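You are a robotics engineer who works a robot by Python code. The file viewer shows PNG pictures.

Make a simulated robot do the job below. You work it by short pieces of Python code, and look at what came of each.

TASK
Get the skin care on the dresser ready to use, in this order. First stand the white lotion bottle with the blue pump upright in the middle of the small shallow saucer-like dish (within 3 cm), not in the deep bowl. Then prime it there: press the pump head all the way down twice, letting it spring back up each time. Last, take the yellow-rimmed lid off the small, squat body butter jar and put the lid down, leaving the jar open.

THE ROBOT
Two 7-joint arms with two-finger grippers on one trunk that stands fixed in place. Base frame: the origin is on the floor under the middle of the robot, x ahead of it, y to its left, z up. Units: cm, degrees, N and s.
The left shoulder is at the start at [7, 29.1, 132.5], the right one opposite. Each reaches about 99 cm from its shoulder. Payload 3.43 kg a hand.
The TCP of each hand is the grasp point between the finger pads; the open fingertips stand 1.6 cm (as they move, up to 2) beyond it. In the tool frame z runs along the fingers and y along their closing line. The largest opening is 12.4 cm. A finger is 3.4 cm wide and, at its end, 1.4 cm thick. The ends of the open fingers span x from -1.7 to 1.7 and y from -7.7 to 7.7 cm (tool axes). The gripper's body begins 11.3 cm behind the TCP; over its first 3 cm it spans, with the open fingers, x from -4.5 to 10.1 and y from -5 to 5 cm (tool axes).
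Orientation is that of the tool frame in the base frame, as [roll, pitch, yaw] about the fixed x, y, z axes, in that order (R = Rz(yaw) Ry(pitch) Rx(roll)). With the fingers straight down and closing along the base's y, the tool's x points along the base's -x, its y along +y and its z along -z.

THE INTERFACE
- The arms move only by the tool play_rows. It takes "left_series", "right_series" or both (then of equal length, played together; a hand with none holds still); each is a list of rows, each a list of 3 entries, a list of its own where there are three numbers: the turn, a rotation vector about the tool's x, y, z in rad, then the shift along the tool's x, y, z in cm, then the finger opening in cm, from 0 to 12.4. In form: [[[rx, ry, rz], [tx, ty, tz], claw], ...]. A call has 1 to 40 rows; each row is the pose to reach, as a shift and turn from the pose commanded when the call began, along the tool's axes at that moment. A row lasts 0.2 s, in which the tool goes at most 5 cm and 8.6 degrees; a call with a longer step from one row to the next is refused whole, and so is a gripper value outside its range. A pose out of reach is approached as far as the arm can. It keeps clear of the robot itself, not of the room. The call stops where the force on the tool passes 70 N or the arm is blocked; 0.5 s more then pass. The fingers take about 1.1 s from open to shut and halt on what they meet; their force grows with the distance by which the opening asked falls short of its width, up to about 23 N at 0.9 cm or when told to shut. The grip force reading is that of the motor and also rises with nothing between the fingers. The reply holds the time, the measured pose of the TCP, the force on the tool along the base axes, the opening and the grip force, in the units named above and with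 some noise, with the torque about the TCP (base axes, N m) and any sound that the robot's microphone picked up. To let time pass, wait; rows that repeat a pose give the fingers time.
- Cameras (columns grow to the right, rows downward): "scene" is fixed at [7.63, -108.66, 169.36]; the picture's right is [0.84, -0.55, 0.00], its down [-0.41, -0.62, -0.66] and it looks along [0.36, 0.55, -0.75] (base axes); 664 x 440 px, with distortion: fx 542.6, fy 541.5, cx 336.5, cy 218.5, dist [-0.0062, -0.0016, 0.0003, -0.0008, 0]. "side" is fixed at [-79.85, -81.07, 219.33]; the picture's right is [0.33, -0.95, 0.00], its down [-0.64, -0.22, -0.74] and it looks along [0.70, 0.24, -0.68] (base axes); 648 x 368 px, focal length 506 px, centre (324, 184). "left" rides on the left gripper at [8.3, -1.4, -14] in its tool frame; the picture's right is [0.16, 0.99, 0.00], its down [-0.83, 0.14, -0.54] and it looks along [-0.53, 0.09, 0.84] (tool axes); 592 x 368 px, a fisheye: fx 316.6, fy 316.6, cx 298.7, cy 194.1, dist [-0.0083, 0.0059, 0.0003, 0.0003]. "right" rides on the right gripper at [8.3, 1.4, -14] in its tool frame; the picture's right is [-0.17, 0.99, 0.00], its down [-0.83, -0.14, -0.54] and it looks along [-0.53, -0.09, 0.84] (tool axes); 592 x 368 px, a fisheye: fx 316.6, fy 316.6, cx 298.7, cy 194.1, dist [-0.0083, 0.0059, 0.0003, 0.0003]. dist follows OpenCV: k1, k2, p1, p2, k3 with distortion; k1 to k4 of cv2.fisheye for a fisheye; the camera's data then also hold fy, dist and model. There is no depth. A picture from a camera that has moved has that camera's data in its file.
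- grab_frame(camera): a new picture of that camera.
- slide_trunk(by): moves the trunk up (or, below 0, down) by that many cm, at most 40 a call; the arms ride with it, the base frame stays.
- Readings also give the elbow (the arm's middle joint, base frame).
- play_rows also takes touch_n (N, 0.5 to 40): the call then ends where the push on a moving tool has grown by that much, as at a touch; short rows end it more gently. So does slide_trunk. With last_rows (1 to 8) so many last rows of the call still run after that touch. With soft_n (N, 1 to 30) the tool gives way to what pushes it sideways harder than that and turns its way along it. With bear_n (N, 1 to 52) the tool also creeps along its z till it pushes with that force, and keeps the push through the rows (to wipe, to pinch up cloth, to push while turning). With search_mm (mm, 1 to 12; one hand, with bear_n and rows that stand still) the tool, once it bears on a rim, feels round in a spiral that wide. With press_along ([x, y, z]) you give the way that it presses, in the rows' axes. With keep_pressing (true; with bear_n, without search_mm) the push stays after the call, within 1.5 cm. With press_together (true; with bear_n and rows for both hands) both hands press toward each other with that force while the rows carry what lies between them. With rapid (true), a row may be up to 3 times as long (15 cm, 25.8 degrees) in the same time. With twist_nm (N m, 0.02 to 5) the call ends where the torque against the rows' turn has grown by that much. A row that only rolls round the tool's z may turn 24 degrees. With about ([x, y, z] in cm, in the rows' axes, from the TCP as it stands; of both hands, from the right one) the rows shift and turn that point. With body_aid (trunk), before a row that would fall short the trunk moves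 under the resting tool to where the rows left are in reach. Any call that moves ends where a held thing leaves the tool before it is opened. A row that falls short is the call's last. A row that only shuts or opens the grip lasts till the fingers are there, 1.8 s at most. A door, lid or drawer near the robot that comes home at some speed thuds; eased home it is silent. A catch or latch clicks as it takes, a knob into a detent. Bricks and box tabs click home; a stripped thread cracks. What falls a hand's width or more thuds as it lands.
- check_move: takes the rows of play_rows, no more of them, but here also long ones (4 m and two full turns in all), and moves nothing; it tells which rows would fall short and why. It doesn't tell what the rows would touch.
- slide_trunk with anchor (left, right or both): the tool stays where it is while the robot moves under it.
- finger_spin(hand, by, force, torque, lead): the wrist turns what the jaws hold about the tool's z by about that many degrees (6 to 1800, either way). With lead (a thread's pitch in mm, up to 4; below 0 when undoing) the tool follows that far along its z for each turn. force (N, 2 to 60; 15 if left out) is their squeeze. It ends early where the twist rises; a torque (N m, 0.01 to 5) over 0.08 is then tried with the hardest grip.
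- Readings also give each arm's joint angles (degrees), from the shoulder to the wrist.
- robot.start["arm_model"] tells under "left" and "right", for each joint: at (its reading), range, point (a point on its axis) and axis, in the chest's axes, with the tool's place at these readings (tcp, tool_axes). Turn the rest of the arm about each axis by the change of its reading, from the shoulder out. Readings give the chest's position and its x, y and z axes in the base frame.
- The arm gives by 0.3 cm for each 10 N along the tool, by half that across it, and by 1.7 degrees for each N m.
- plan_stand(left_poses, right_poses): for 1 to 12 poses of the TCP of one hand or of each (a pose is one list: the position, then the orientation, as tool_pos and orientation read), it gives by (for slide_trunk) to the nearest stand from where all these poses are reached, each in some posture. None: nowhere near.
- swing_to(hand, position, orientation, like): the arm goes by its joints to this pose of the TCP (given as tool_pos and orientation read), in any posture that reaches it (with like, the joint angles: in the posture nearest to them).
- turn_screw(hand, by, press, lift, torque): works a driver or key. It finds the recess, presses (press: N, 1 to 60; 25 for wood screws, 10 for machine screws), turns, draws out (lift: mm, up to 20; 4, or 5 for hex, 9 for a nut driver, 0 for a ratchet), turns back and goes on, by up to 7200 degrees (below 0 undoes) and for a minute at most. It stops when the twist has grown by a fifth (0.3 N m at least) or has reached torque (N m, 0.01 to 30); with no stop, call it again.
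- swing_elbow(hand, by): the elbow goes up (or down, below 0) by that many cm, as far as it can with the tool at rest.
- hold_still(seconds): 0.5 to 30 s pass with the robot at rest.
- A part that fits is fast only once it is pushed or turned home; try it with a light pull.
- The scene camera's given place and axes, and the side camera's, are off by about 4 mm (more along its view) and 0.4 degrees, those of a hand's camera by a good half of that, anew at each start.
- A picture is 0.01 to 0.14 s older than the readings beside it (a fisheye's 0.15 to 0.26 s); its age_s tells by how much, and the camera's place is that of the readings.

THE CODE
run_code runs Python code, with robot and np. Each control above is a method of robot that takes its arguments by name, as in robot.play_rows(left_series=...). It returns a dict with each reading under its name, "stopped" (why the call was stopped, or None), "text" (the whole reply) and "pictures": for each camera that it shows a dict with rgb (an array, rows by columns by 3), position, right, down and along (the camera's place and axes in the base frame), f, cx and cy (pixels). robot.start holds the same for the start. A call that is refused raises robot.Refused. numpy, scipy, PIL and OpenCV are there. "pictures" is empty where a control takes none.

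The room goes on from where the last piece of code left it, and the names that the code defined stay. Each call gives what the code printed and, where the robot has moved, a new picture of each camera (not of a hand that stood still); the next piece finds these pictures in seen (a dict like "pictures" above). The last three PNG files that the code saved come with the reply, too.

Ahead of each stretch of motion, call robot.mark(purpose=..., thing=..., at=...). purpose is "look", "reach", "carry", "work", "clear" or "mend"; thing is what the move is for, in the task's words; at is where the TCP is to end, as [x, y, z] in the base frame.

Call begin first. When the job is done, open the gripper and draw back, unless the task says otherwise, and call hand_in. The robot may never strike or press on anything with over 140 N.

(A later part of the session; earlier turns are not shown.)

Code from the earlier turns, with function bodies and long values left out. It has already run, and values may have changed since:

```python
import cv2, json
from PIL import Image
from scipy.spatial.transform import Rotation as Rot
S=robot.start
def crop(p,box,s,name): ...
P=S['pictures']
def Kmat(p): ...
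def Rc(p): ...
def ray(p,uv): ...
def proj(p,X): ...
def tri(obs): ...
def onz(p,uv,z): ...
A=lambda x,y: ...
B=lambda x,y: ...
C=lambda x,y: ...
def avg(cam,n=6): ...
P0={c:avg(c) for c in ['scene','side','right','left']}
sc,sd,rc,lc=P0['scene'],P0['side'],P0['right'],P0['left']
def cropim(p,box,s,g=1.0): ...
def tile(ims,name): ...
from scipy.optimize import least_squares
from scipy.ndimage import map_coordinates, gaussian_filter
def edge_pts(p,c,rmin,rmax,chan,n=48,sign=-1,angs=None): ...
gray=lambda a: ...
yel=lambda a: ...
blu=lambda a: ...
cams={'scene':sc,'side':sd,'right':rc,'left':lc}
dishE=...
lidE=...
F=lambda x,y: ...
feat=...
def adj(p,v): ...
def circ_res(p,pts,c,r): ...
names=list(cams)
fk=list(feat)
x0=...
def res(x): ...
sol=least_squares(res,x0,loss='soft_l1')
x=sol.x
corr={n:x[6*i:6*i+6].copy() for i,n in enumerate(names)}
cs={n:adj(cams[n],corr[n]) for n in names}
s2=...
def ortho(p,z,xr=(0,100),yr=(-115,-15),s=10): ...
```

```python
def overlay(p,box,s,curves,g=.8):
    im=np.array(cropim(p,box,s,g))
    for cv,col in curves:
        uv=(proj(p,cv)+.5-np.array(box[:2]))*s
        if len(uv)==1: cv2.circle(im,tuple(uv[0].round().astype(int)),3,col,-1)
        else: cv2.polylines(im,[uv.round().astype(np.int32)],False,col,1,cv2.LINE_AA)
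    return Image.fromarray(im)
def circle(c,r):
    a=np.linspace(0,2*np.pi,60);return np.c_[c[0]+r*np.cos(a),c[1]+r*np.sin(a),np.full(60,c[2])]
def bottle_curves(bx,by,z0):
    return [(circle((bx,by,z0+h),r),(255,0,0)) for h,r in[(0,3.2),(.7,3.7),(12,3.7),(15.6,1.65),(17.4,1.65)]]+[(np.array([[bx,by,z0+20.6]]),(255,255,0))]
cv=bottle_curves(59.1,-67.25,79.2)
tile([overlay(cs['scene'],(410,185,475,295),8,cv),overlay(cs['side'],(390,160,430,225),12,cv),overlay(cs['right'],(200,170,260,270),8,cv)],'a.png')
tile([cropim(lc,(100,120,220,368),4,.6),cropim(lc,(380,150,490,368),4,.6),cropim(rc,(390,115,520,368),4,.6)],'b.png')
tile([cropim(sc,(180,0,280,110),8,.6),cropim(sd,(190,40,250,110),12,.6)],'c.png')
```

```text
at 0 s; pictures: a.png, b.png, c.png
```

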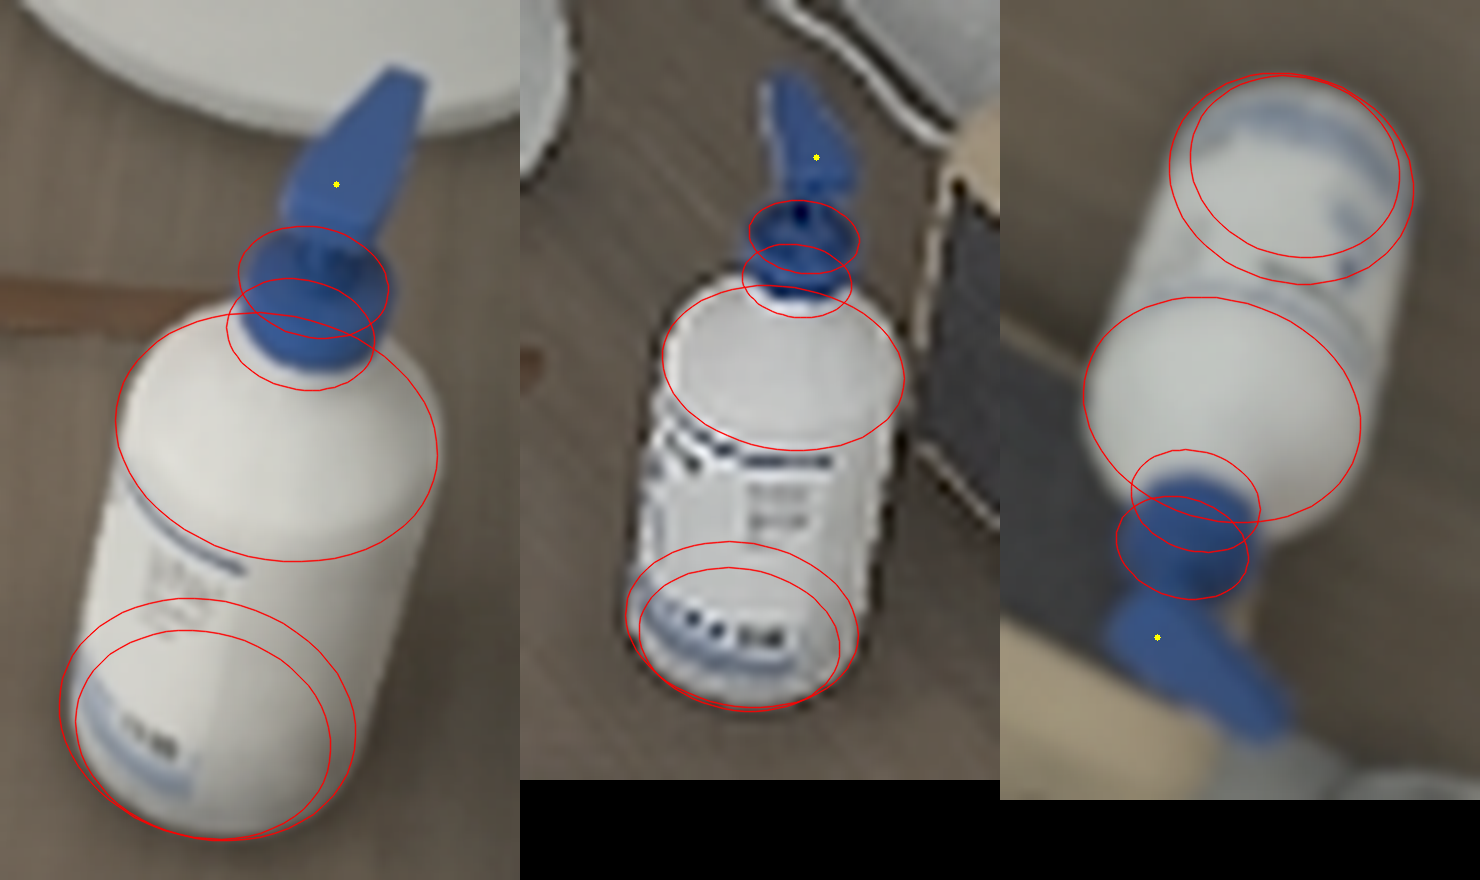

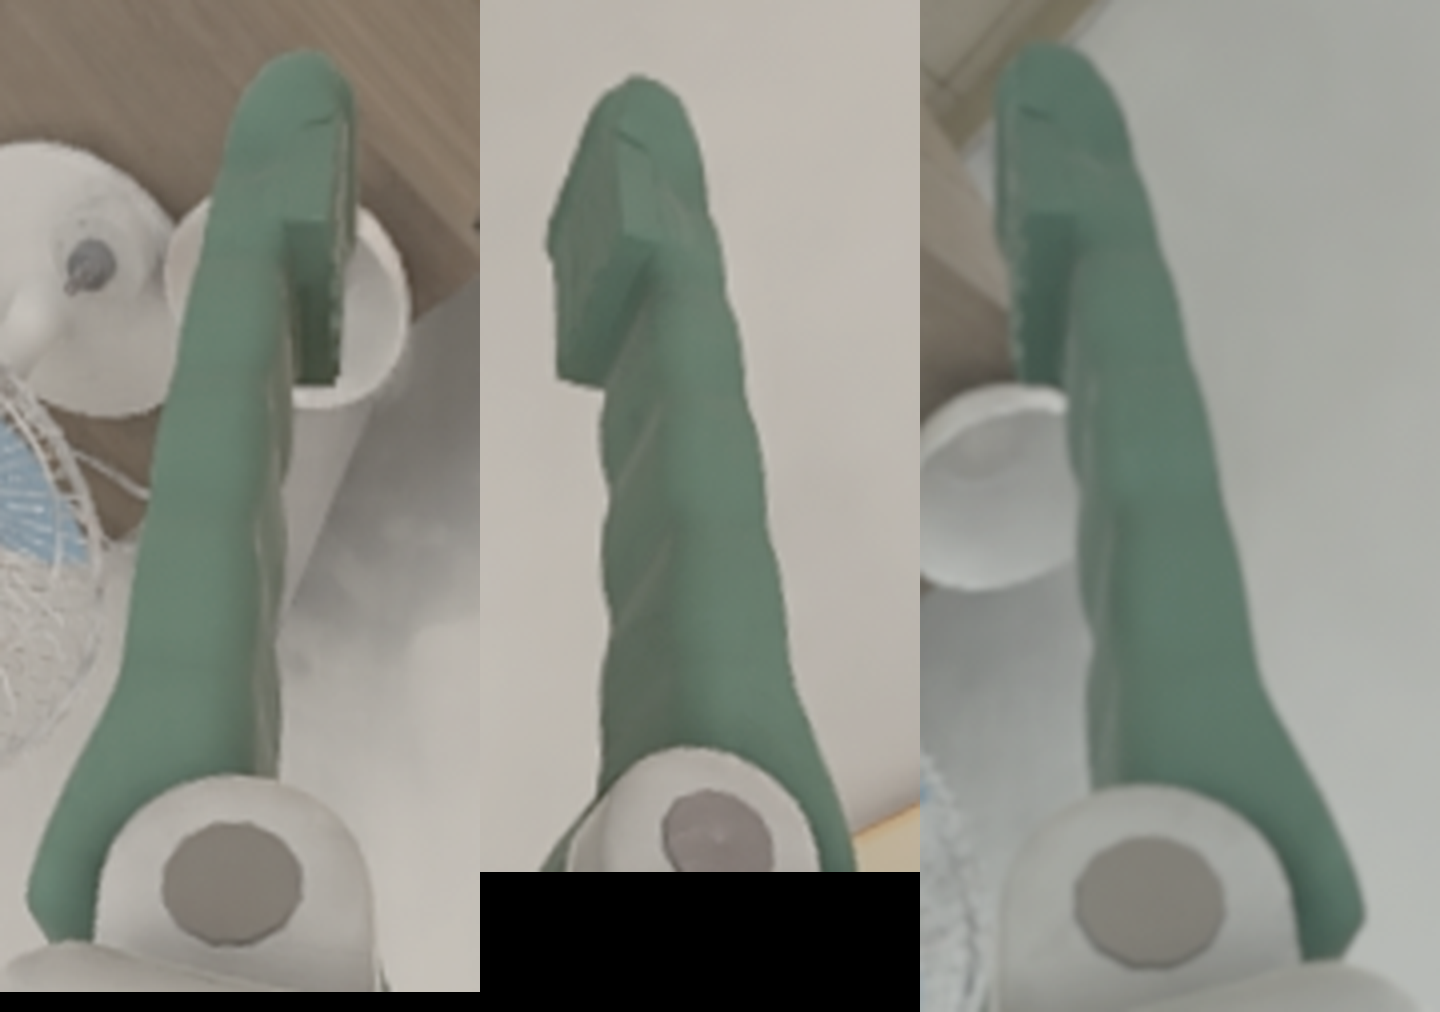

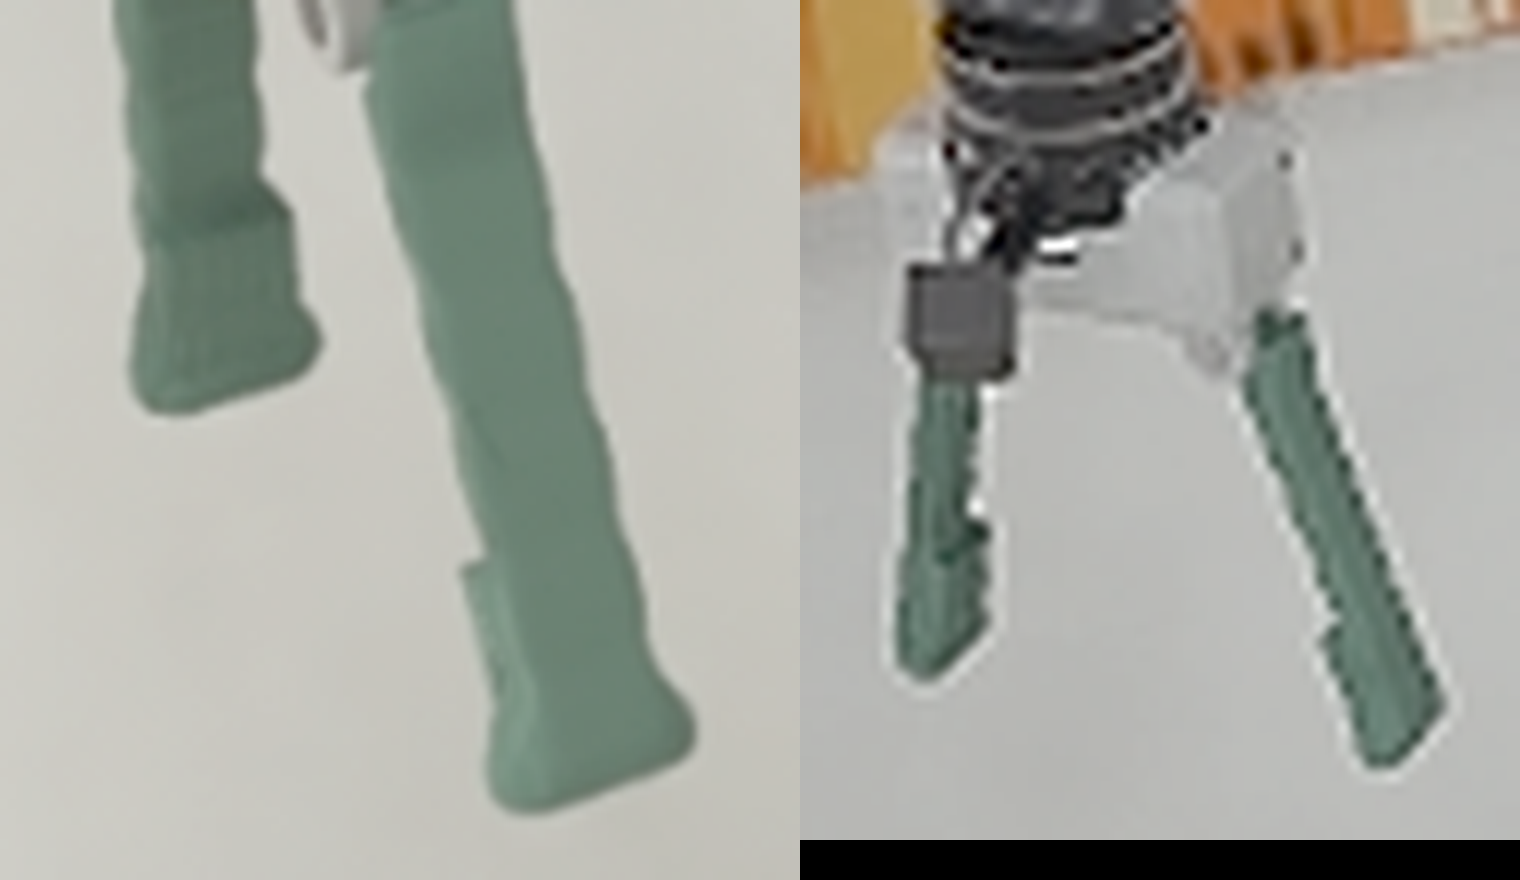

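```python
def RM(o): return Rot.from_euler('xyz',o,degrees=True).as_matrix()
def EU(R): return [round(float(v),2) for v in Rot.from_matrix(R).as_euler('xyz',degrees=True)]
Rl=RM(S['left_orientation']);pl=np.array(S['left_tool_pos'])
lt=dict(lc);lt['position']=Rl.T@(lc['position']-pl)
for k in['right','down','along']:lt[k]=Rl.T@lc[k]
lm=dict(lt)
for k in['position','right','down','along']:lm[k]=lt[k]*np.array([1,-1,1])
print(lt['position'])
U=lambda x,y:(100+x/4-.5,120+y/4-.5);V=lambda x,y:(380+(x-480)/4-.5,150+y/4-.5)
for n,a,b in[('pivot',(232,884),(718,838)),('pad rear near',(328,222),(624,236)),('pad rear far',(335,384),(557,378)),('pad rear root',(287,222),(657,243)),('pad front',(337,120),(615,128)),('tip',(305,52),(637,76)),('shaft in',(250,520),(682,510)),('shaft out',(150,490),(765,490))]:
    print(n,tri([(lt,U(*a)),(lm,V(*b))]))
AM=S['arm_model']
def fk_chest(h,q):
    m=AM[h];R=np.eye(3);t=np.zeros(3);pts=[]
    for i in range(7):
        p=np.array(m['point'][i]);a=np.array(m['axis'][i]);a=a/np.linalg.norm(a)
        pts.append(R@p+t)
        Ri=Rot.from_rotvec(a*np.radians(q[i]-m['at'][i])).as_matrix()
        t=R@(p-Ri@p)+t;R=R@Ri
    return R@np.array(m['tcp'])+t,R@np.array(m['tool_axes']).T,np.array(pts)
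def fkb(h,q,st):
    Cc=np.array(st['chest axes']).T;c=np.array(st['chest position']);p,R,pts=fk_chest(h,q)
    return Cc@p+c,Cc@R,pts@Cc.T+c
print(fkb('right',S['right_joint angles'],S))
def toolR(az,el,roll=0):
    # z points along azimuth az, el degrees below level; x (camera side) up for roll 0
    a,e=np.radians([az,el]);z=np.array([np.cos(a)*np.cos(e),np.sin(a)*np.cos(e),-np.sin(e)])
    x=np.array([np.cos(a)*np.sin(e),np.sin(a)*np.sin(e),np.cos(e)]);y=np.cross(z,x)
    return np.c_[x,y,z]@Rot.from_euler('z',roll,degrees=True).as_matrix()
def ik(h,p,R,st,q0,n=1,w=.003):
    lo,hi=np.array(AM[h]['range']).T;out=[];rng=np.random.default_rng(0);q0=np.clip(q0,lo+.01,hi-.01)
    for k in range(n):
        s=q0 if k==0 else rng.uniform(lo,hi)
        def f(q):
            a,b,_=fkb(h,q,st);return np.r_[a-p,30*Rot.from_matrix(R.T@b).as_rotvec(),w*(q-q0)]
        r=least_squares(f,s,bounds=(lo,hi));out.append((r.cost,np.linalg.norm(r.fun[:6]),r.x))
    out.sort(key=lambda t:t[0]);return out
for az,el,ro in[(-30,90,180),(-30,60,180),(-30,45,180),(-30,30,180),(-30,45,0),(-30,25,0),(-10,45,180),(-50,45,180)]:
    o=ik('right',np.array([59.2,-67.3,89]),toolR(az,el,ro),S,S['right_joint angles'],4)[0]
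    print(az,el,ro,round(o[1],2),o[2].round(),fkb('right',o[2],S)[2][3].round())
print(robot.plan_stand(left_poses=[[30.2,-76.3,82]+EU(toolR(-78,15,0))])['text'])
```

```text
[  8.08861247  -1.38584325 -13.65413808]
pivot (array([  1.16,  -3.65, -10.02]), [0.03, 0.03])
pad rear near (array([ 1.01, -5.33, -2.19]), [0.01, 0.01])
pad rear far (array([-1.37, -5.41, -1.97]), [0.01, 0.01])
pad rear root (array([ 0.92, -5.84, -2.13]), [0.01, 0.01])
pad front (array([ 1.05, -6.04,  0.33]), [0.06, 0.06])
tip (array([ 0.8 , -7.37,  2.8 ]), [0.03, 0.03])
shaft in (array([ 0.72, -4.72, -6.4 ]), [0.06, 0.06])
shaft out (array([ 0.82, -5.66, -6.28]), [0.13, 0.13])
(array([ 30.7849703 , -47.58700444, 128.82984162]), array([[-9.99975804e-01, -4.17933691e-04,  1.27026965e-03],
       [-4.91860069e-04,  9.99999576e-01,  9.34393695e-04],
       [-1.27066112e-03,  9.72909555e-04, -9.99975335e-01]]), array([[  7.01144   , -21.6492    , 132.5052    ],
       [  7.01444   , -29.1492    , 132.5052    ],
       [  4.81261357, -37.50704092, 140.15327373],
       [  2.58809345, -56.6324636 , 159.25538619],
       [ 26.6957176 , -43.04404096, 158.52896979],
       [ 30.7595929 , -47.61745098, 153.33279523],
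       [ 30.76948565, -47.60285318, 147.82568501]]))
-30 90 180 0.03 [ 99.  47. -75.  26. -82.  -8.  97.] [ 35. -55. 126.]
-30 60 180 0.0 [ 53.  67. -31.  84. -57. -34. 111.] [ 17. -64. 119.]
-30 45 180 0.0 [ 36.  71. -28.  95. -28. -41. 104.] [ 12. -65. 119.]
-30 30 180 0.01 [ 25.  68. -31.  97.  10. -43.  82.] [ 10. -64. 117.]
-30 45 0 0.01 [-45. 147. -18.  96.  11. -34.  -6.] [ 38. -51. 140.]
-30 25 0 0.01 [-56. 147. -16.  96.  20. -64. -10.] [ 39. -51. 134.]
-10 45 180 0.0 [ 27.  75. -22.  91. -23. -19.  87.] [ 10. -66. 121.]
-50 45 180 0.0 [ 49.  64. -35.  92. -44. -60. 126.] [ 17. -63. 117.]
by: None
at 0 s; pictures: scene, side
```

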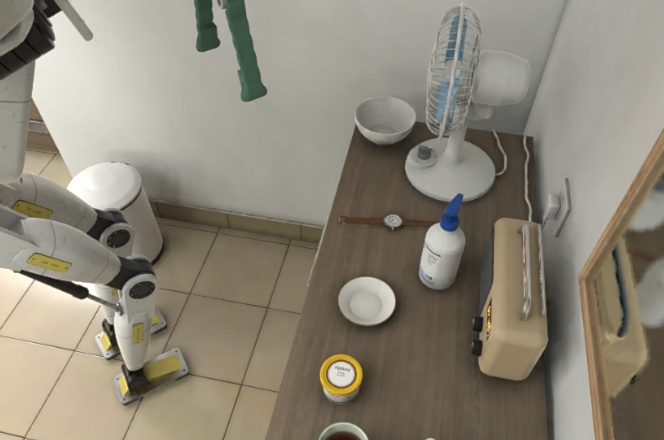

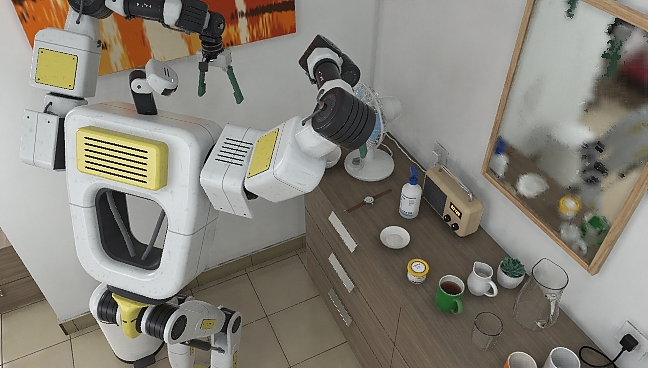

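```python
from scipy.interpolate import PchipInterpolator, CubicSpline
from scipy.spatial.transform import Slerp
CMD={h:[np.array(S[h+'_tool_pos'],float),RM([180,0,180]),12.4] for h in('left','right')}
last=S
def path(h,wps,v=4.0,w=7.0,n=None,nmin=3):
    pts=[CMD[h]]+[[np.array(p,float),R,o] for p,R,o in wps]
    ps=np.array([p[0] for p in pts]);Rs=Rot.from_matrix([p[1] for p in pts]);os_=[p[2] for p in pts]
    d=[max(np.linalg.norm(ps[i+1]-ps[i])/v,np.degrees((Rs[i].inv()*Rs[i+1]).magnitude())/w,1e-2) for i in range(len(pts)-1)]
    T=np.r_[0,np.cumsum(d)];sp=PchipInterpolator(T,ps);sl=Slerp(T,Rs)
    N=n or max(nmin,int(np.ceil(T[-1]))+2)
    while True:
        k=np.arange(N)+.5;vel=np.minimum(1,np.minimum(k,N-k)/2.2);t=np.clip(np.r_[0,np.cumsum(vel)]/vel.sum()*T[-1],0,T[-1])
        pp=sp(t);rr=sl(t)
        if n or (np.linalg.norm(np.diff(pp,axis=0),axis=1).max()<min(4.9,v*1.25) and np.degrees((rr[:-1].inv()*rr[1:]).magnitude()).max()<8.4):break
        N+=1
    return [(pp[i],rr[i].as_matrix(),float(np.interp(t[i],T,os_))) for i in range(1,N+1)]
def rows(h,poses):
    p0,R0,_=CMD[h]
    return [[[float(a) for a in Rot.from_matrix(R0.T@R).as_rotvec()],[float(a) for a in R0.T@(np.array(p)-p0)],float(np.clip(o,0,12.4))] for p,R,o in poses]
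def show(r,hs=('right',)):
    print('t',r['time'],'stopped:',r['stopped'],'chest',r.get('chest position'))
    for h in hs: print(' ',h,r[h+'_tool_pos'],r[h+'_orientation'],'F',r[h+'_contact_force'],'T',r[h+'_torque'],'open',r[h+'_opening'],'grip',r[h+'_gripper_force'],'q',r[h+'_joint angles'],'elb',r[h+'_elbow'])
    for k in r:
        if k not in S: print('  ',k,r[k])
def play(right=None,left=None,**kw):
    global last
    a={}
    if right:a['right_series']=rows('right',right)
    if left:a['left_series']=rows('left',left)
    r=robot.play_rows(**a,**kw);last=r
    for h,ps in(('right',right),('left',left)):
        if ps:
            if r['stopped'] or 'bear_n' in kw or 'soft_n' in kw: CMD[h]=[np.array(r[h+'_tool_pos'],float),RM(r[h+'_orientation']),ps[-1][2]]
            else: CMD[h]=[np.array(ps[-1][0],float),ps[-1][1],ps[-1][2]]
    show(r,[h for h,ps in(('right',right),('left',left)) if ps]);return r
Rg=toolR(-35,50,180);G=np.array([59.2,-67.3,88.0])
pre=G-13*Rg[:,2]
pa=path('right',[(pre,Rg,12.4)])
print(len(pa),robot.check_move(right_series=rows('right',pa+[(G,Rg,12.4),(G+[0,0,6],Rg,7),((43.3,-65.5,94),Rg,7),((43.3,-65.5,88.5),Rg,7)]))['text'])
```

```text
13 every row is in reach
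at 0 s; pictures: scene, side
```

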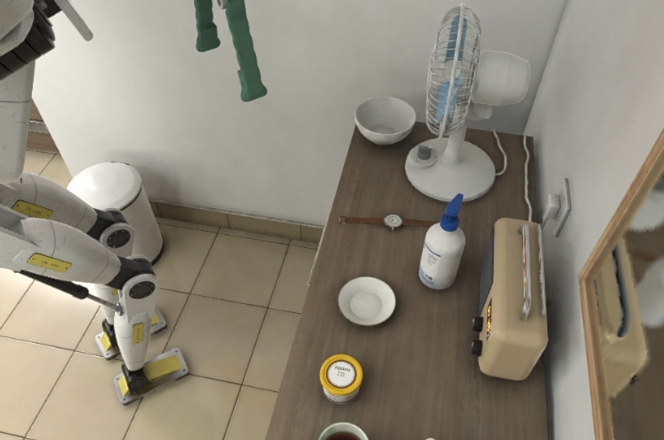

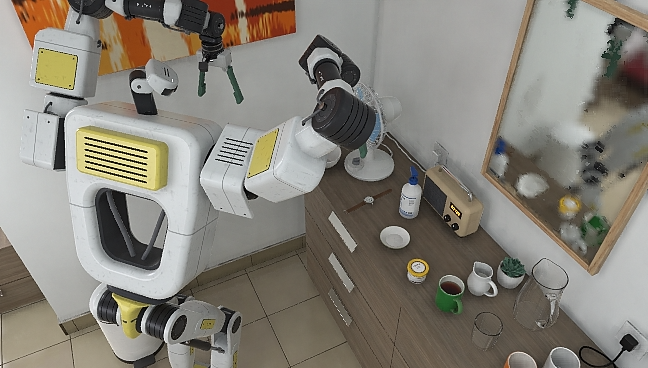

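```python
robot.mark(purpose='reach',thing='white lotion bottle with the blue pump',at=list(G))
r=play(right=pa)
def adjhand(p,h,st):
    # carry the start's mount correction along with the tool
    R0=RM(S[h+'_orientation']);R=RM(st[h+'_orientation']);M=R@R0.T;v=corr[h]
    return adj(p,np.r_[M@v[:3],M@v[3:]])
r1=adjhand(avg('right',4),'right',r)
cv=bottle_curves(59.2,-67.3,79.2)+[(circle((43.27,-65.52,81.68),5.42),(0,255,0))]
overlay(r1,(0,0,592,368),2,cv).save('a.png')
```

```text
t 3.1 stopped: None chest [5.18, -0.02, 133.39]
  right [52.2, -62.6, 97.93] [-179.8, 40.0, 145.2] F [-0.7, -0.1, 0.5] T [0.0, -0.01, 0.02] open 12.41 grip 0.0 q [-15.2, 107.6, 9.9, 117.2, -39.3, -38.5, 153.3] elb [17.1, -65.47, 139.78]
   right joints allow a turn about the tool's z of [20.0, -340.0]
at 3 s; pictures: scene, right, side, a.png
```

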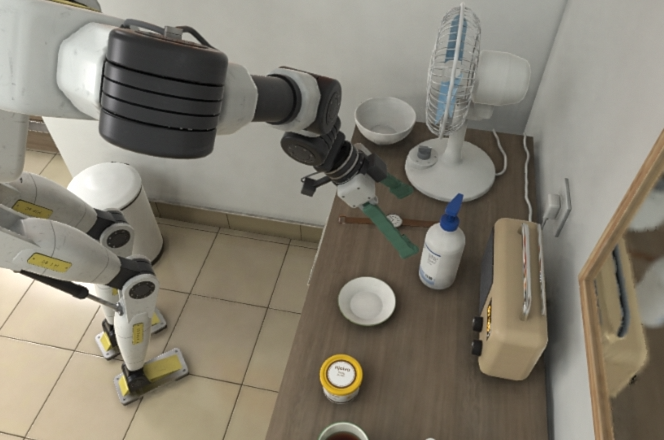

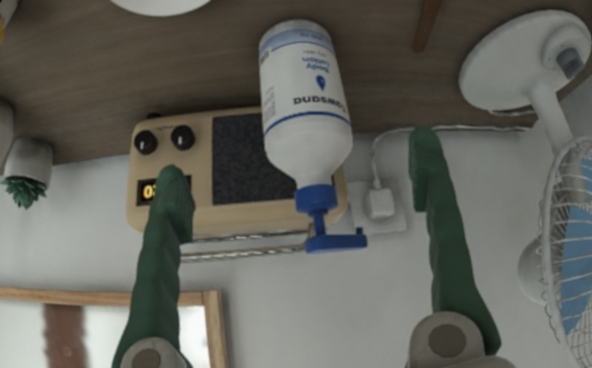

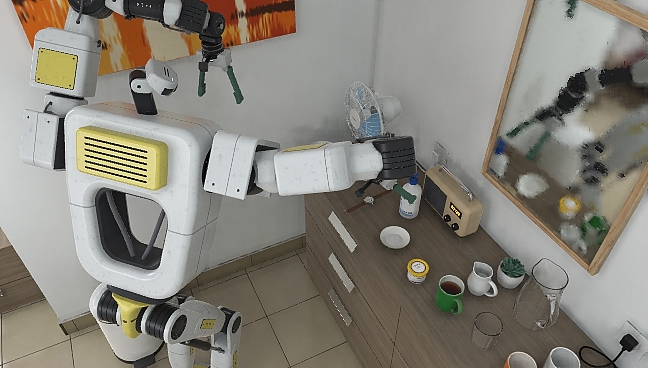

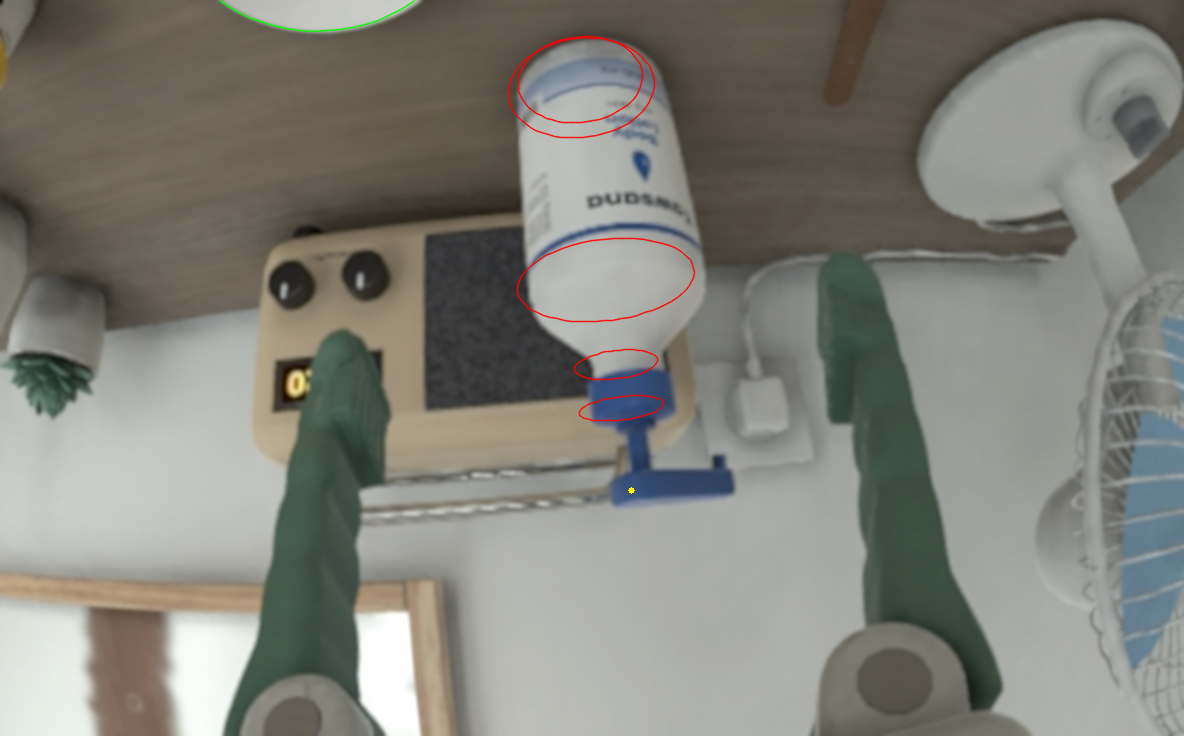

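```python
st1=r; r1raw=avg('right',4); s1=avg('scene',4)
def line_edges(p,a,b,n,half,chan,sign):
    im=chan(p['rgb'].astype(float));a=np.array(a,float);b=np.array(b,float);t=(b-a)/np.linalg.norm(b-a);nn=np.array([t[1],-t[0]]);out=[]
    for s in np.linspace(0,1,n):
        c=a+(b-a)*s;rr=np.arange(-half,half,.1);xy=c+rr[:,None]*nn
        g=np.gradient(gaussian_filter(map_coordinates(im,[xy[:,1],xy[:,0]],order=1),5));g=np.abs(g) if sign==0 else g*sign
        out.append(xy[np.argmax(g)])
    return np.array(out)
a_=lambda x,y:(410+x/8-.5,185+y/8-.5);b_=lambda x,y:(390+(x-520)/12-.5,160+y/12-.5);c_=lambda x,y:(200+(x-1000)/8-.5,170+y/8-.5);d_=lambda x,y:(x/2-.5,y/2-.5)
sil={'scene':np.r_[line_edges(sc,a_(113,470),a_(75,670),5,4,gray,0),line_edges(sc,a_(432,500),a_(372,720),5,4,gray,0)],
'side':np.r_[line_edges(sd,b_(660,370),b_(634,560),5,3,gray,0),line_edges(sd,b_(897,420),b_(866,610),5,3,gray,0)],
'right':np.r_[line_edges(rc,c_(1160,190),c_(1100,350),5,4,gray,0),line_edges(rc,c_(1412,230),c_(1375,440),5,4,gray,0)],
'left':np.r_[line_edges(lc,C(45,322),C(100,293),5,4,gray,0),line_edges(lc,C(88,398),C(138,362),5,4,gray,0)],
'r1':np.r_[line_edges(r1raw,d_(519,130),d_(526,270),5,5,gray,0),line_edges(r1raw,d_(672,110),d_(695,210),5,5,gray,0)]}
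dishE['r1']=edge_pts(r1raw,(160,-50),58,80,gray,angs=np.radians(np.linspace(55,125,24)))
feat['strap']['r1']=d_(834,104)
def sil_res(p,pts,c,rad):
    out=[]
    for uv in pts:
        o,d=ray(p,uv);h=d[:2]/np.linalg.norm(d[:2]);w=c-o[:2];t=(w@h)/np.linalg.norm(d[:2])
        out.append((abs(h[0]*w[1]-h[1]*w[0])-rad)*p['f']/t)
    return np.array(out)
def handadj(p,st,v,h='right'):
    M=RM(st[h+'_orientation'])@RM(S[h+'_orientation']).T;return adj(p,np.r_[M@v[:3],M@v[3:]])
def res2(x):
    c2={n:adj(cams[n],x[6*i:6*i+6]) for i,n in enumerate(names)};r=[]
    c2['r1']=handadj(r1raw,st1,x[12:18])
    for i,n in enumerate(names):
        s=1 if n in('scene','side') else .6
        r+=list(x[6*i:6*i+3]/(.35*s))+list(x[6*i+3:6*i+6]/(.35*s))
    for n in c2: r+=list(circ_res(c2[n],dishE[n][::3],x[24:27],x[27])/.6)+list(sil_res(c2[n],sil[n],x[-3:-1],x[-1])/.6)
    for j,f in enumerate(fk):
        for n,uv in feat[f].items(): r+=list((proj(c2[n],x[28+3*j:31+3*j])[0]-uv)/(.3 if f in('label','watch') else .7))
    return np.array(r)
sol2=least_squares(res2,np.r_[x,59.4,-67,3.7],loss='soft_l1');x2=sol2.x
print(x2[:24].reshape(4,6).round(2),'dish',x2[24:28].round(2),{f:x2[28+3*j:31+3*j].round(2) for j,f in enumerate(fk)},'bottle',x2[-3:],sol2.cost)
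corr={n:x2[6*i:6*i+6].copy() for i,n in enumerate(names)};cs={n:adj(cams[n],corr[n]) for n in names}
r1=handadj(r1raw,st1,corr['right'])
def tips(st,h='right',y=6.7,z=1.6):
    R=RM(st[h+'_orientation']);p=np.array(st[h+'_tool_pos'])
    return [(np.array([p+R@np.array([xx,s*y,z]) for xx in(-1.7,1.7)]),(255,0,255)) for s in(-1,1)]
cv=bottle_curves(*x2[-3:-1],79.2)+tips(st1)
tile([overlay(r1,(140,0,460,280),3,cv),overlay(adj(s1,corr['scene']),(370,170,480,300),6,cv)],'a.png')
overlay(r1,(280,170,380,265),10,[(np.array([[*x2[-3:-1],z]]),(255,255,0)) for z in range(95,102)],.6).save('b.png')
```

```text
[[ 0.27 -0.05 -0.18 -0.38  0.02  0.25]
 [ 0.09  0.05 -0.04  0.01 -0.06  0.11]
 [ 0.04 -0.06 -0.01  0.32 -0.35  0.28]
 [-0.07 -0.01  0.16 -0.14 -0.03 -0.36]] dish [ 43.37 -65.17  82.26   5.39] {'label': array([ 30.5 , -75.89,  84.84]), 'watch': array([ 60.5 , -50.78,  80.66]), 'nozzle': array([ 62.72, -65.09, 100.17]), 'strap': array([ 69.71, -57.65,  80.  ]), 'knob': array([ 76.89, -40.44,  85.33])} bottle [ 59.39945387 -66.84296804   3.67188466] 15.844713756156946
at 3 s; pictures: a.png, b.png
```

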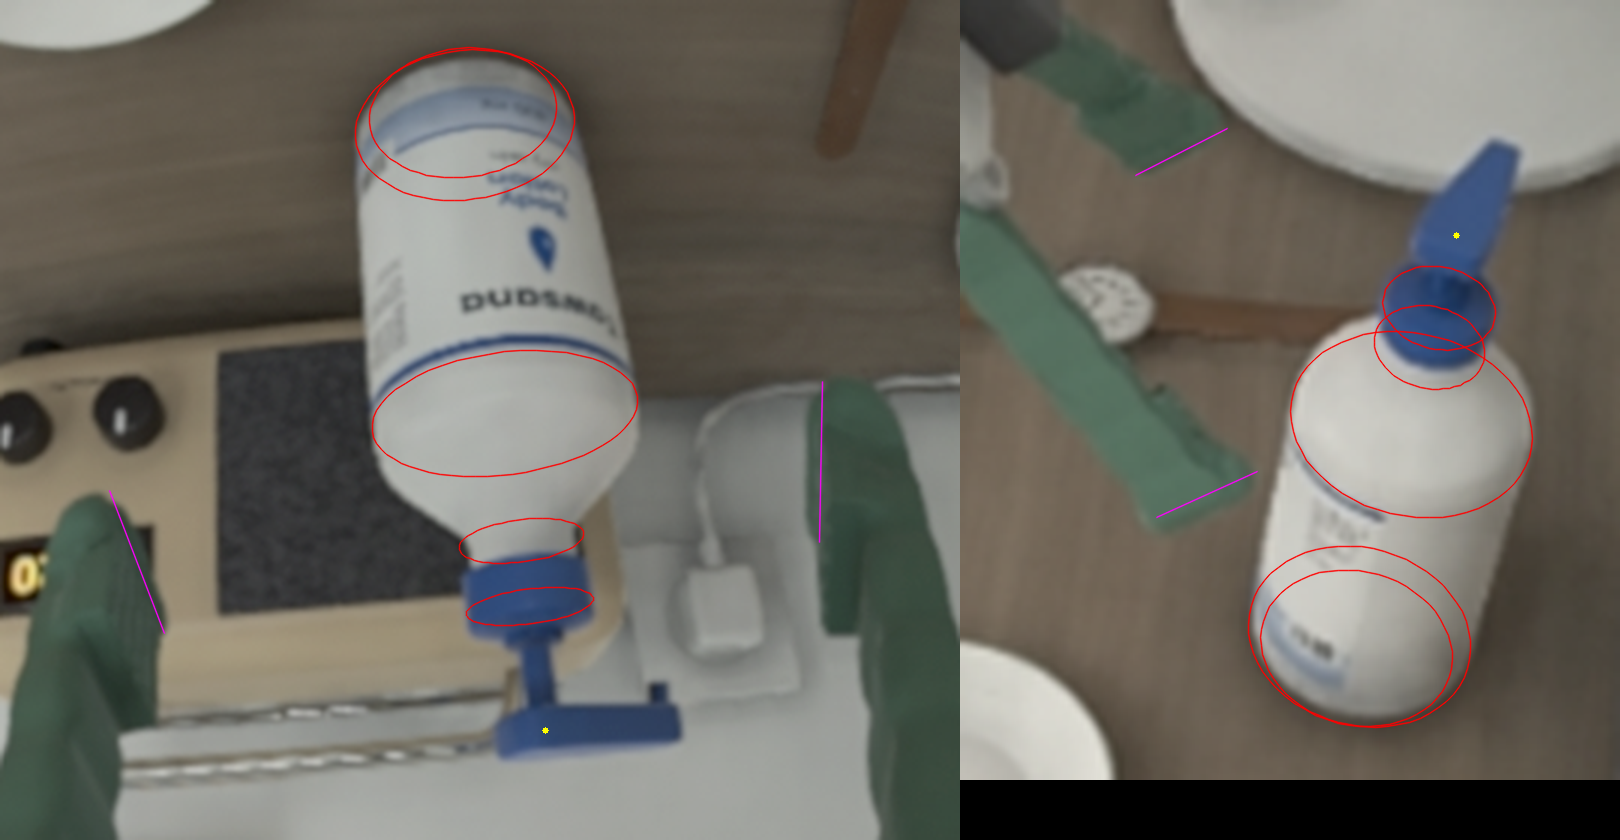

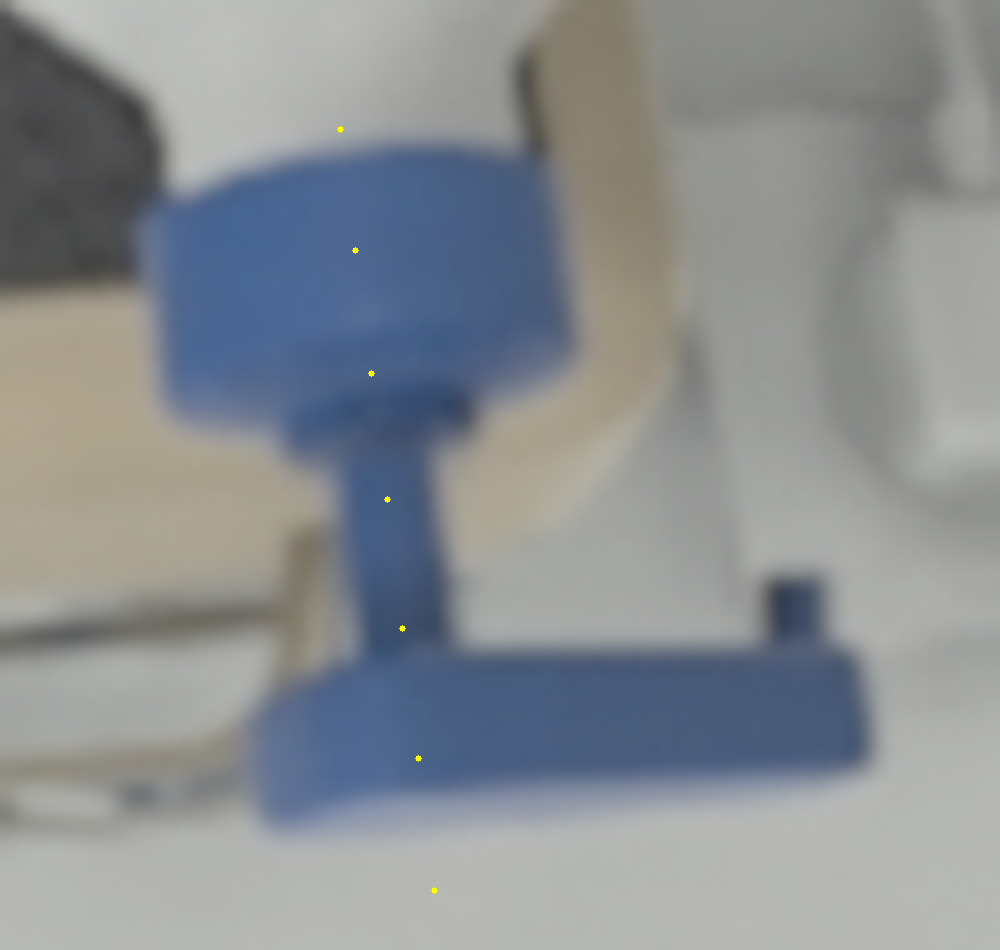

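```python
CMD['right'][0]=np.array([52.25,-62.57,97.95])
G=np.array([59.4,-66.85,88.5])
robot.mark(purpose='reach',thing='white lotion bottle with the blue pump',at=list(G))
pa=path('right',[(G,Rg,11.0)],v=3.2)
r=play(right=pa+[(G,Rg,5.5)])
print(r['text'])
```

```text
t 5.6 stopped: None chest [5.18, -0.05, 133.39]
  right [59.57, -66.68, 88.53] [179.9, 39.8, 144.9] F [-0.1, 0.2, -0.1] T [0.01, -0.03, 0.01] open 7.09 grip 23.5 q [-45.6, 120.0, 20.3, 93.9, -19.5, -29.6, 152.3] elb [27.23, -61.97, 136.47]
   right joints allow a turn about the tool's z of [30.0, -350.0]
time: 5.6
left_tool_pos: [43.22, -2.24, 129.78]
left_orientation: [180.0, 0.1, -179.9]
left_contact_force: [-0.3, -0.4, 0.1]
left_torque: [0.0, 0.0, -0.01]
left_opening: 12.42
left_gripper_force: 0.1
left_joint angles: [169.5, -1.3, -107.3, 94.3, -65.4, 53.0, -171.0]
left_elbow: [30.25, 25.27, 163.14]
right_tool_pos: [59.57, -66.68, 88.53]
right_orientation: [179.9, 39.8, 144.9]
right_contact_force: [-0.1, 0.2, -0.1]
right_torque: [0.01, -0.03, 0.01]
right_opening: 7.09
right_gripper_force: 23.5
right_joint angles: [-45.6, 120.0, 20.3, 93.9, -19.5, -29.6, 152.3]
right_elbow: [27.23, -61.97, 136.47]
right joints allow a turn about the tool's z of: [30.0, -350.0]
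trunk travel left (down, up): [-47.9, 11.2]
chest position: [5.18, -0.05, 133.39]
chest axes: [[0.9067, 0.0, -0.4218], [0.0, 1.0, 0.0], [0.4218, 0.0, 0.9067]]
at 6 s; pictures: scene, right, side
```

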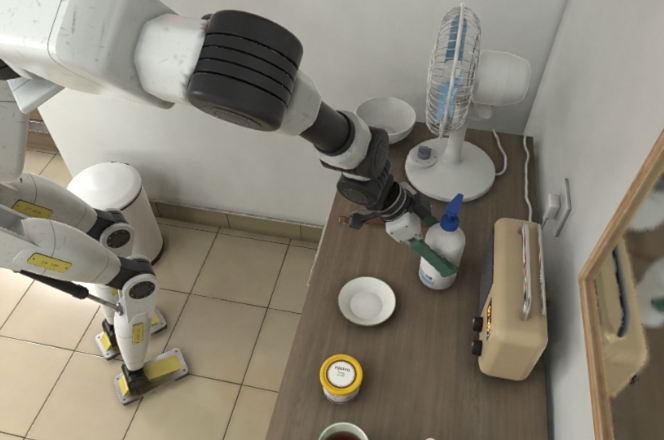

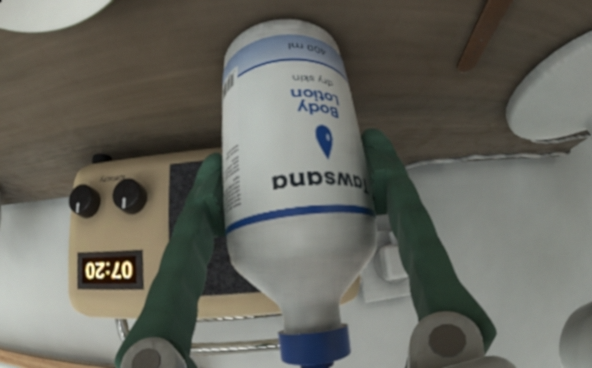

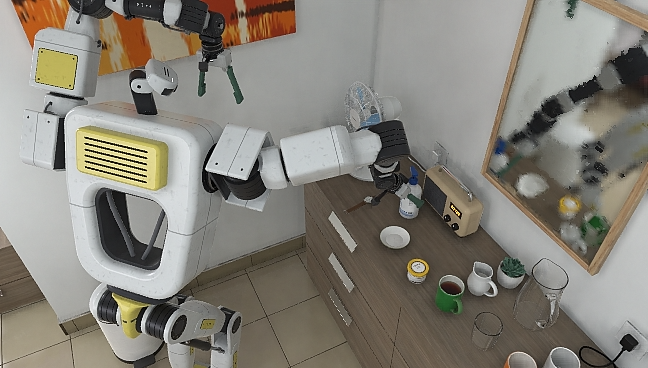

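```python
st2=r; r2raw=avg('right',4)
D=np.array([43.37,-65.17,88.5])
robot.mark(purpose='carry',thing='white lotion bottle with the blue pump',at=list(D+[0,0,.5]))
pa=path('right',[(G+[-.4,0,3.2],Rg,5.5),((G+D)/2+[1,0,5.6],Rg,5.5),(D+[.6,0,4.6],Rg,5.5),(D+[0,0,2.6],Rg,5.5)],v=2.6)
r=play(right=pa); st3=r
r3raw=avg('right',4);s3=avg('scene',4);d3=avg('side',4)
cv=bottle_curves(43.37,-65.17,79.8+2.6)+[(circle((43.37,-65.17,82.26),5.39),(0,255,0))]
overlay(handadj(r3raw,r,corr['right']),(0,0,592,368),2,cv).save('a.png')
tile([overlay(adj(s3,corr['scene']),(320,200,420,340),6,cv),overlay(adj(d3,corr['side']),(365,180,425,260),10,cv)],'b.png')
```

```text
t 8.4 stopped: None chest [5.1, -0.0, 133.18]
  right [43.47, -64.94, 91.18] [179.9, 39.8, 144.9] F [-0.3, 0.2, -4.9] T [0.01, -0.04, 0.01] open 7.09 grip 22.6 q [5.0, 103.2, -29.1, 120.7, -13.3, -43.7, 136.3] elb [12.14, -66.79, 138.22]
   right joints allow a turn about the tool's z of [40.0, -330.0]
at 8 s; pictures: scene, right, side, a.png, b.png
```

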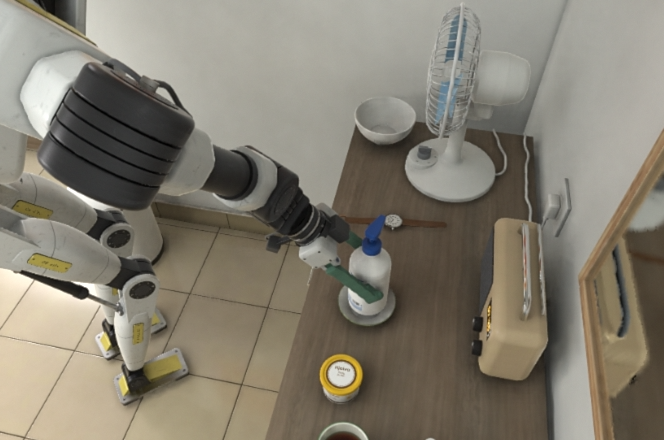

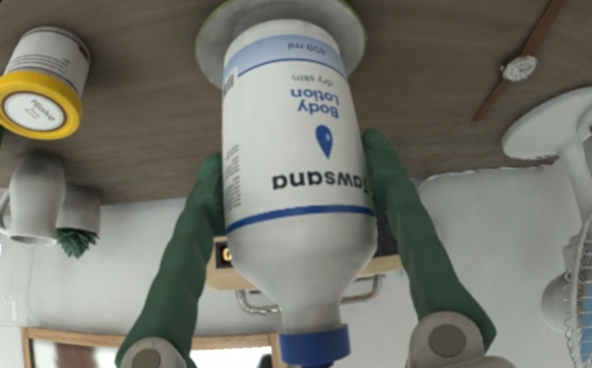

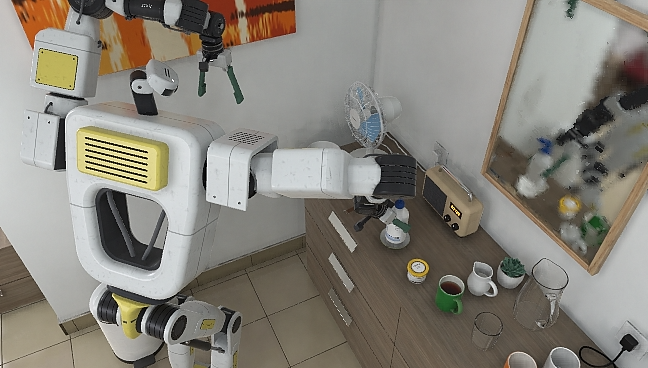

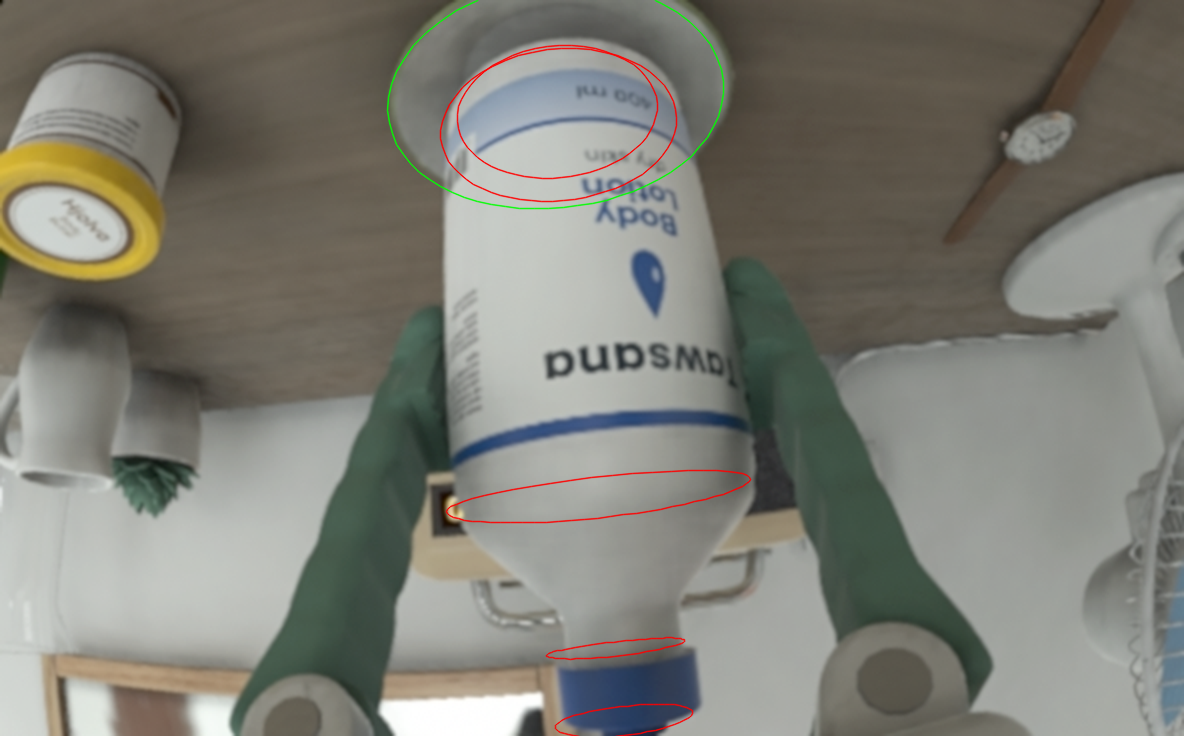

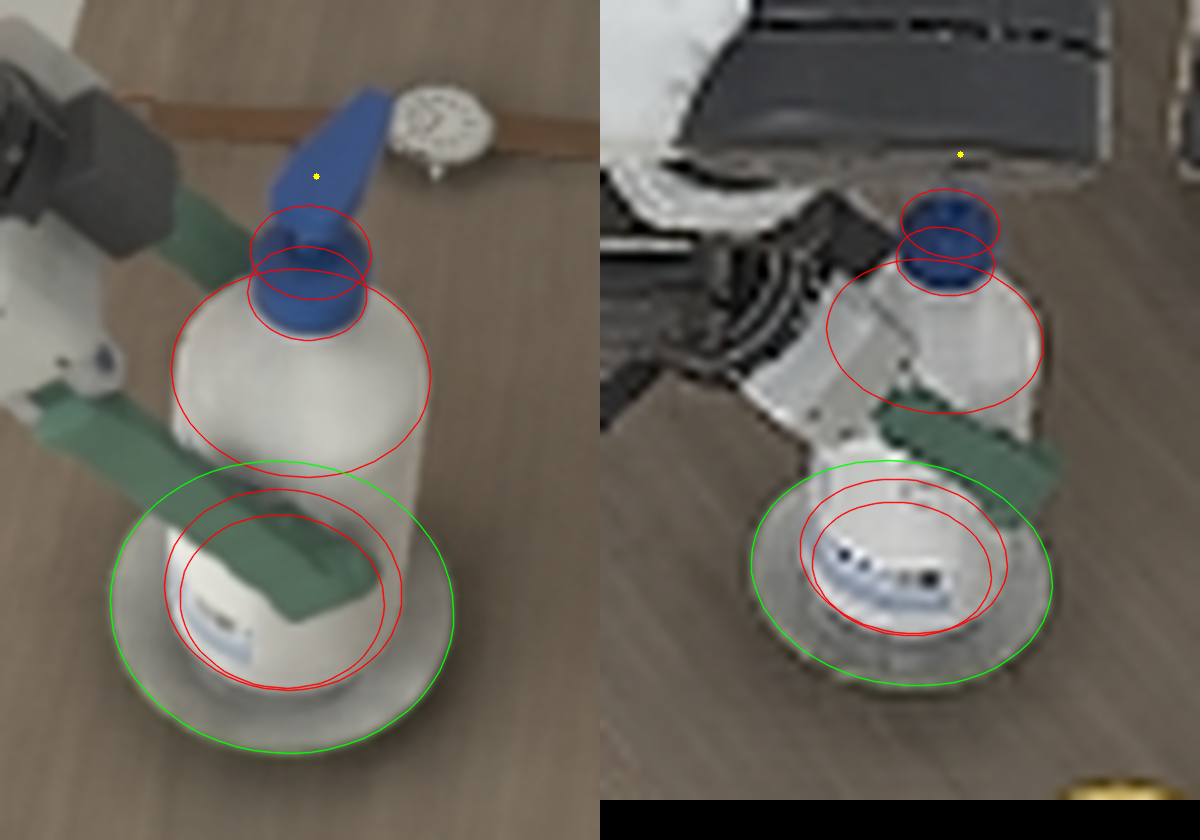

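```python
p0=CMD['right'][0].copy()
pa=[(p0+[0,0,-dz],Rg,5.5) for dz in [.45,.9,1.25,1.5,1.7,1.9,2.1,2.3,2.5,2.7]]
r=play(right=pa,touch_n=3.0); st4=r
r4raw=avg('right',6);s4=avg('scene',4);d4=avg('side',4)
cv=bottle_curves(43.37,-65.17,79.8+r['right_tool_pos'][2]-88.55)+[(circle((43.37,-65.17,82.26),5.39),(0,255,0))]
tile([overlay(adj(s4,corr['scene']),(320,200,420,340),6,cv),overlay(adj(d4,corr['side']),(365,180,425,260),10,cv)],'b.png')
tile([cropim(r3raw,(0,15,110,155),7,.7).rotate(180),cropim(r4raw,(0,35,110,175),7,.7).rotate(180)],'a.png')
```

```text
t 10.4 stopped: stopped in row 8 (right hand): the force on the tool changed by as much as was asked; the commanded pose now lies on the row's line, as far along as the tool got chest [5.12, 0.01, 133.18]
  right [43.55, -65.18, 89.3] [179.9, 39.8, 144.9] F [-0.2, -0.3, -4.1] T [-0.03, 0.0, 0.02] open 7.09 grip 23.0 q [4.2, 99.4, -28.2, 118.7, -12.3, -44.2, 132.5] elb [11.57, -67.46, 136.09]
   right joints allow a turn about the tool's z of [40.0, -330.0]
   stopped in row 8 (right hand) the force on the tool changed by as much as was asked; the commanded pose now lies on the row's line, as far along as the tool got
at 10 s; pictures: scene, right, side, b.png, a.png
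```

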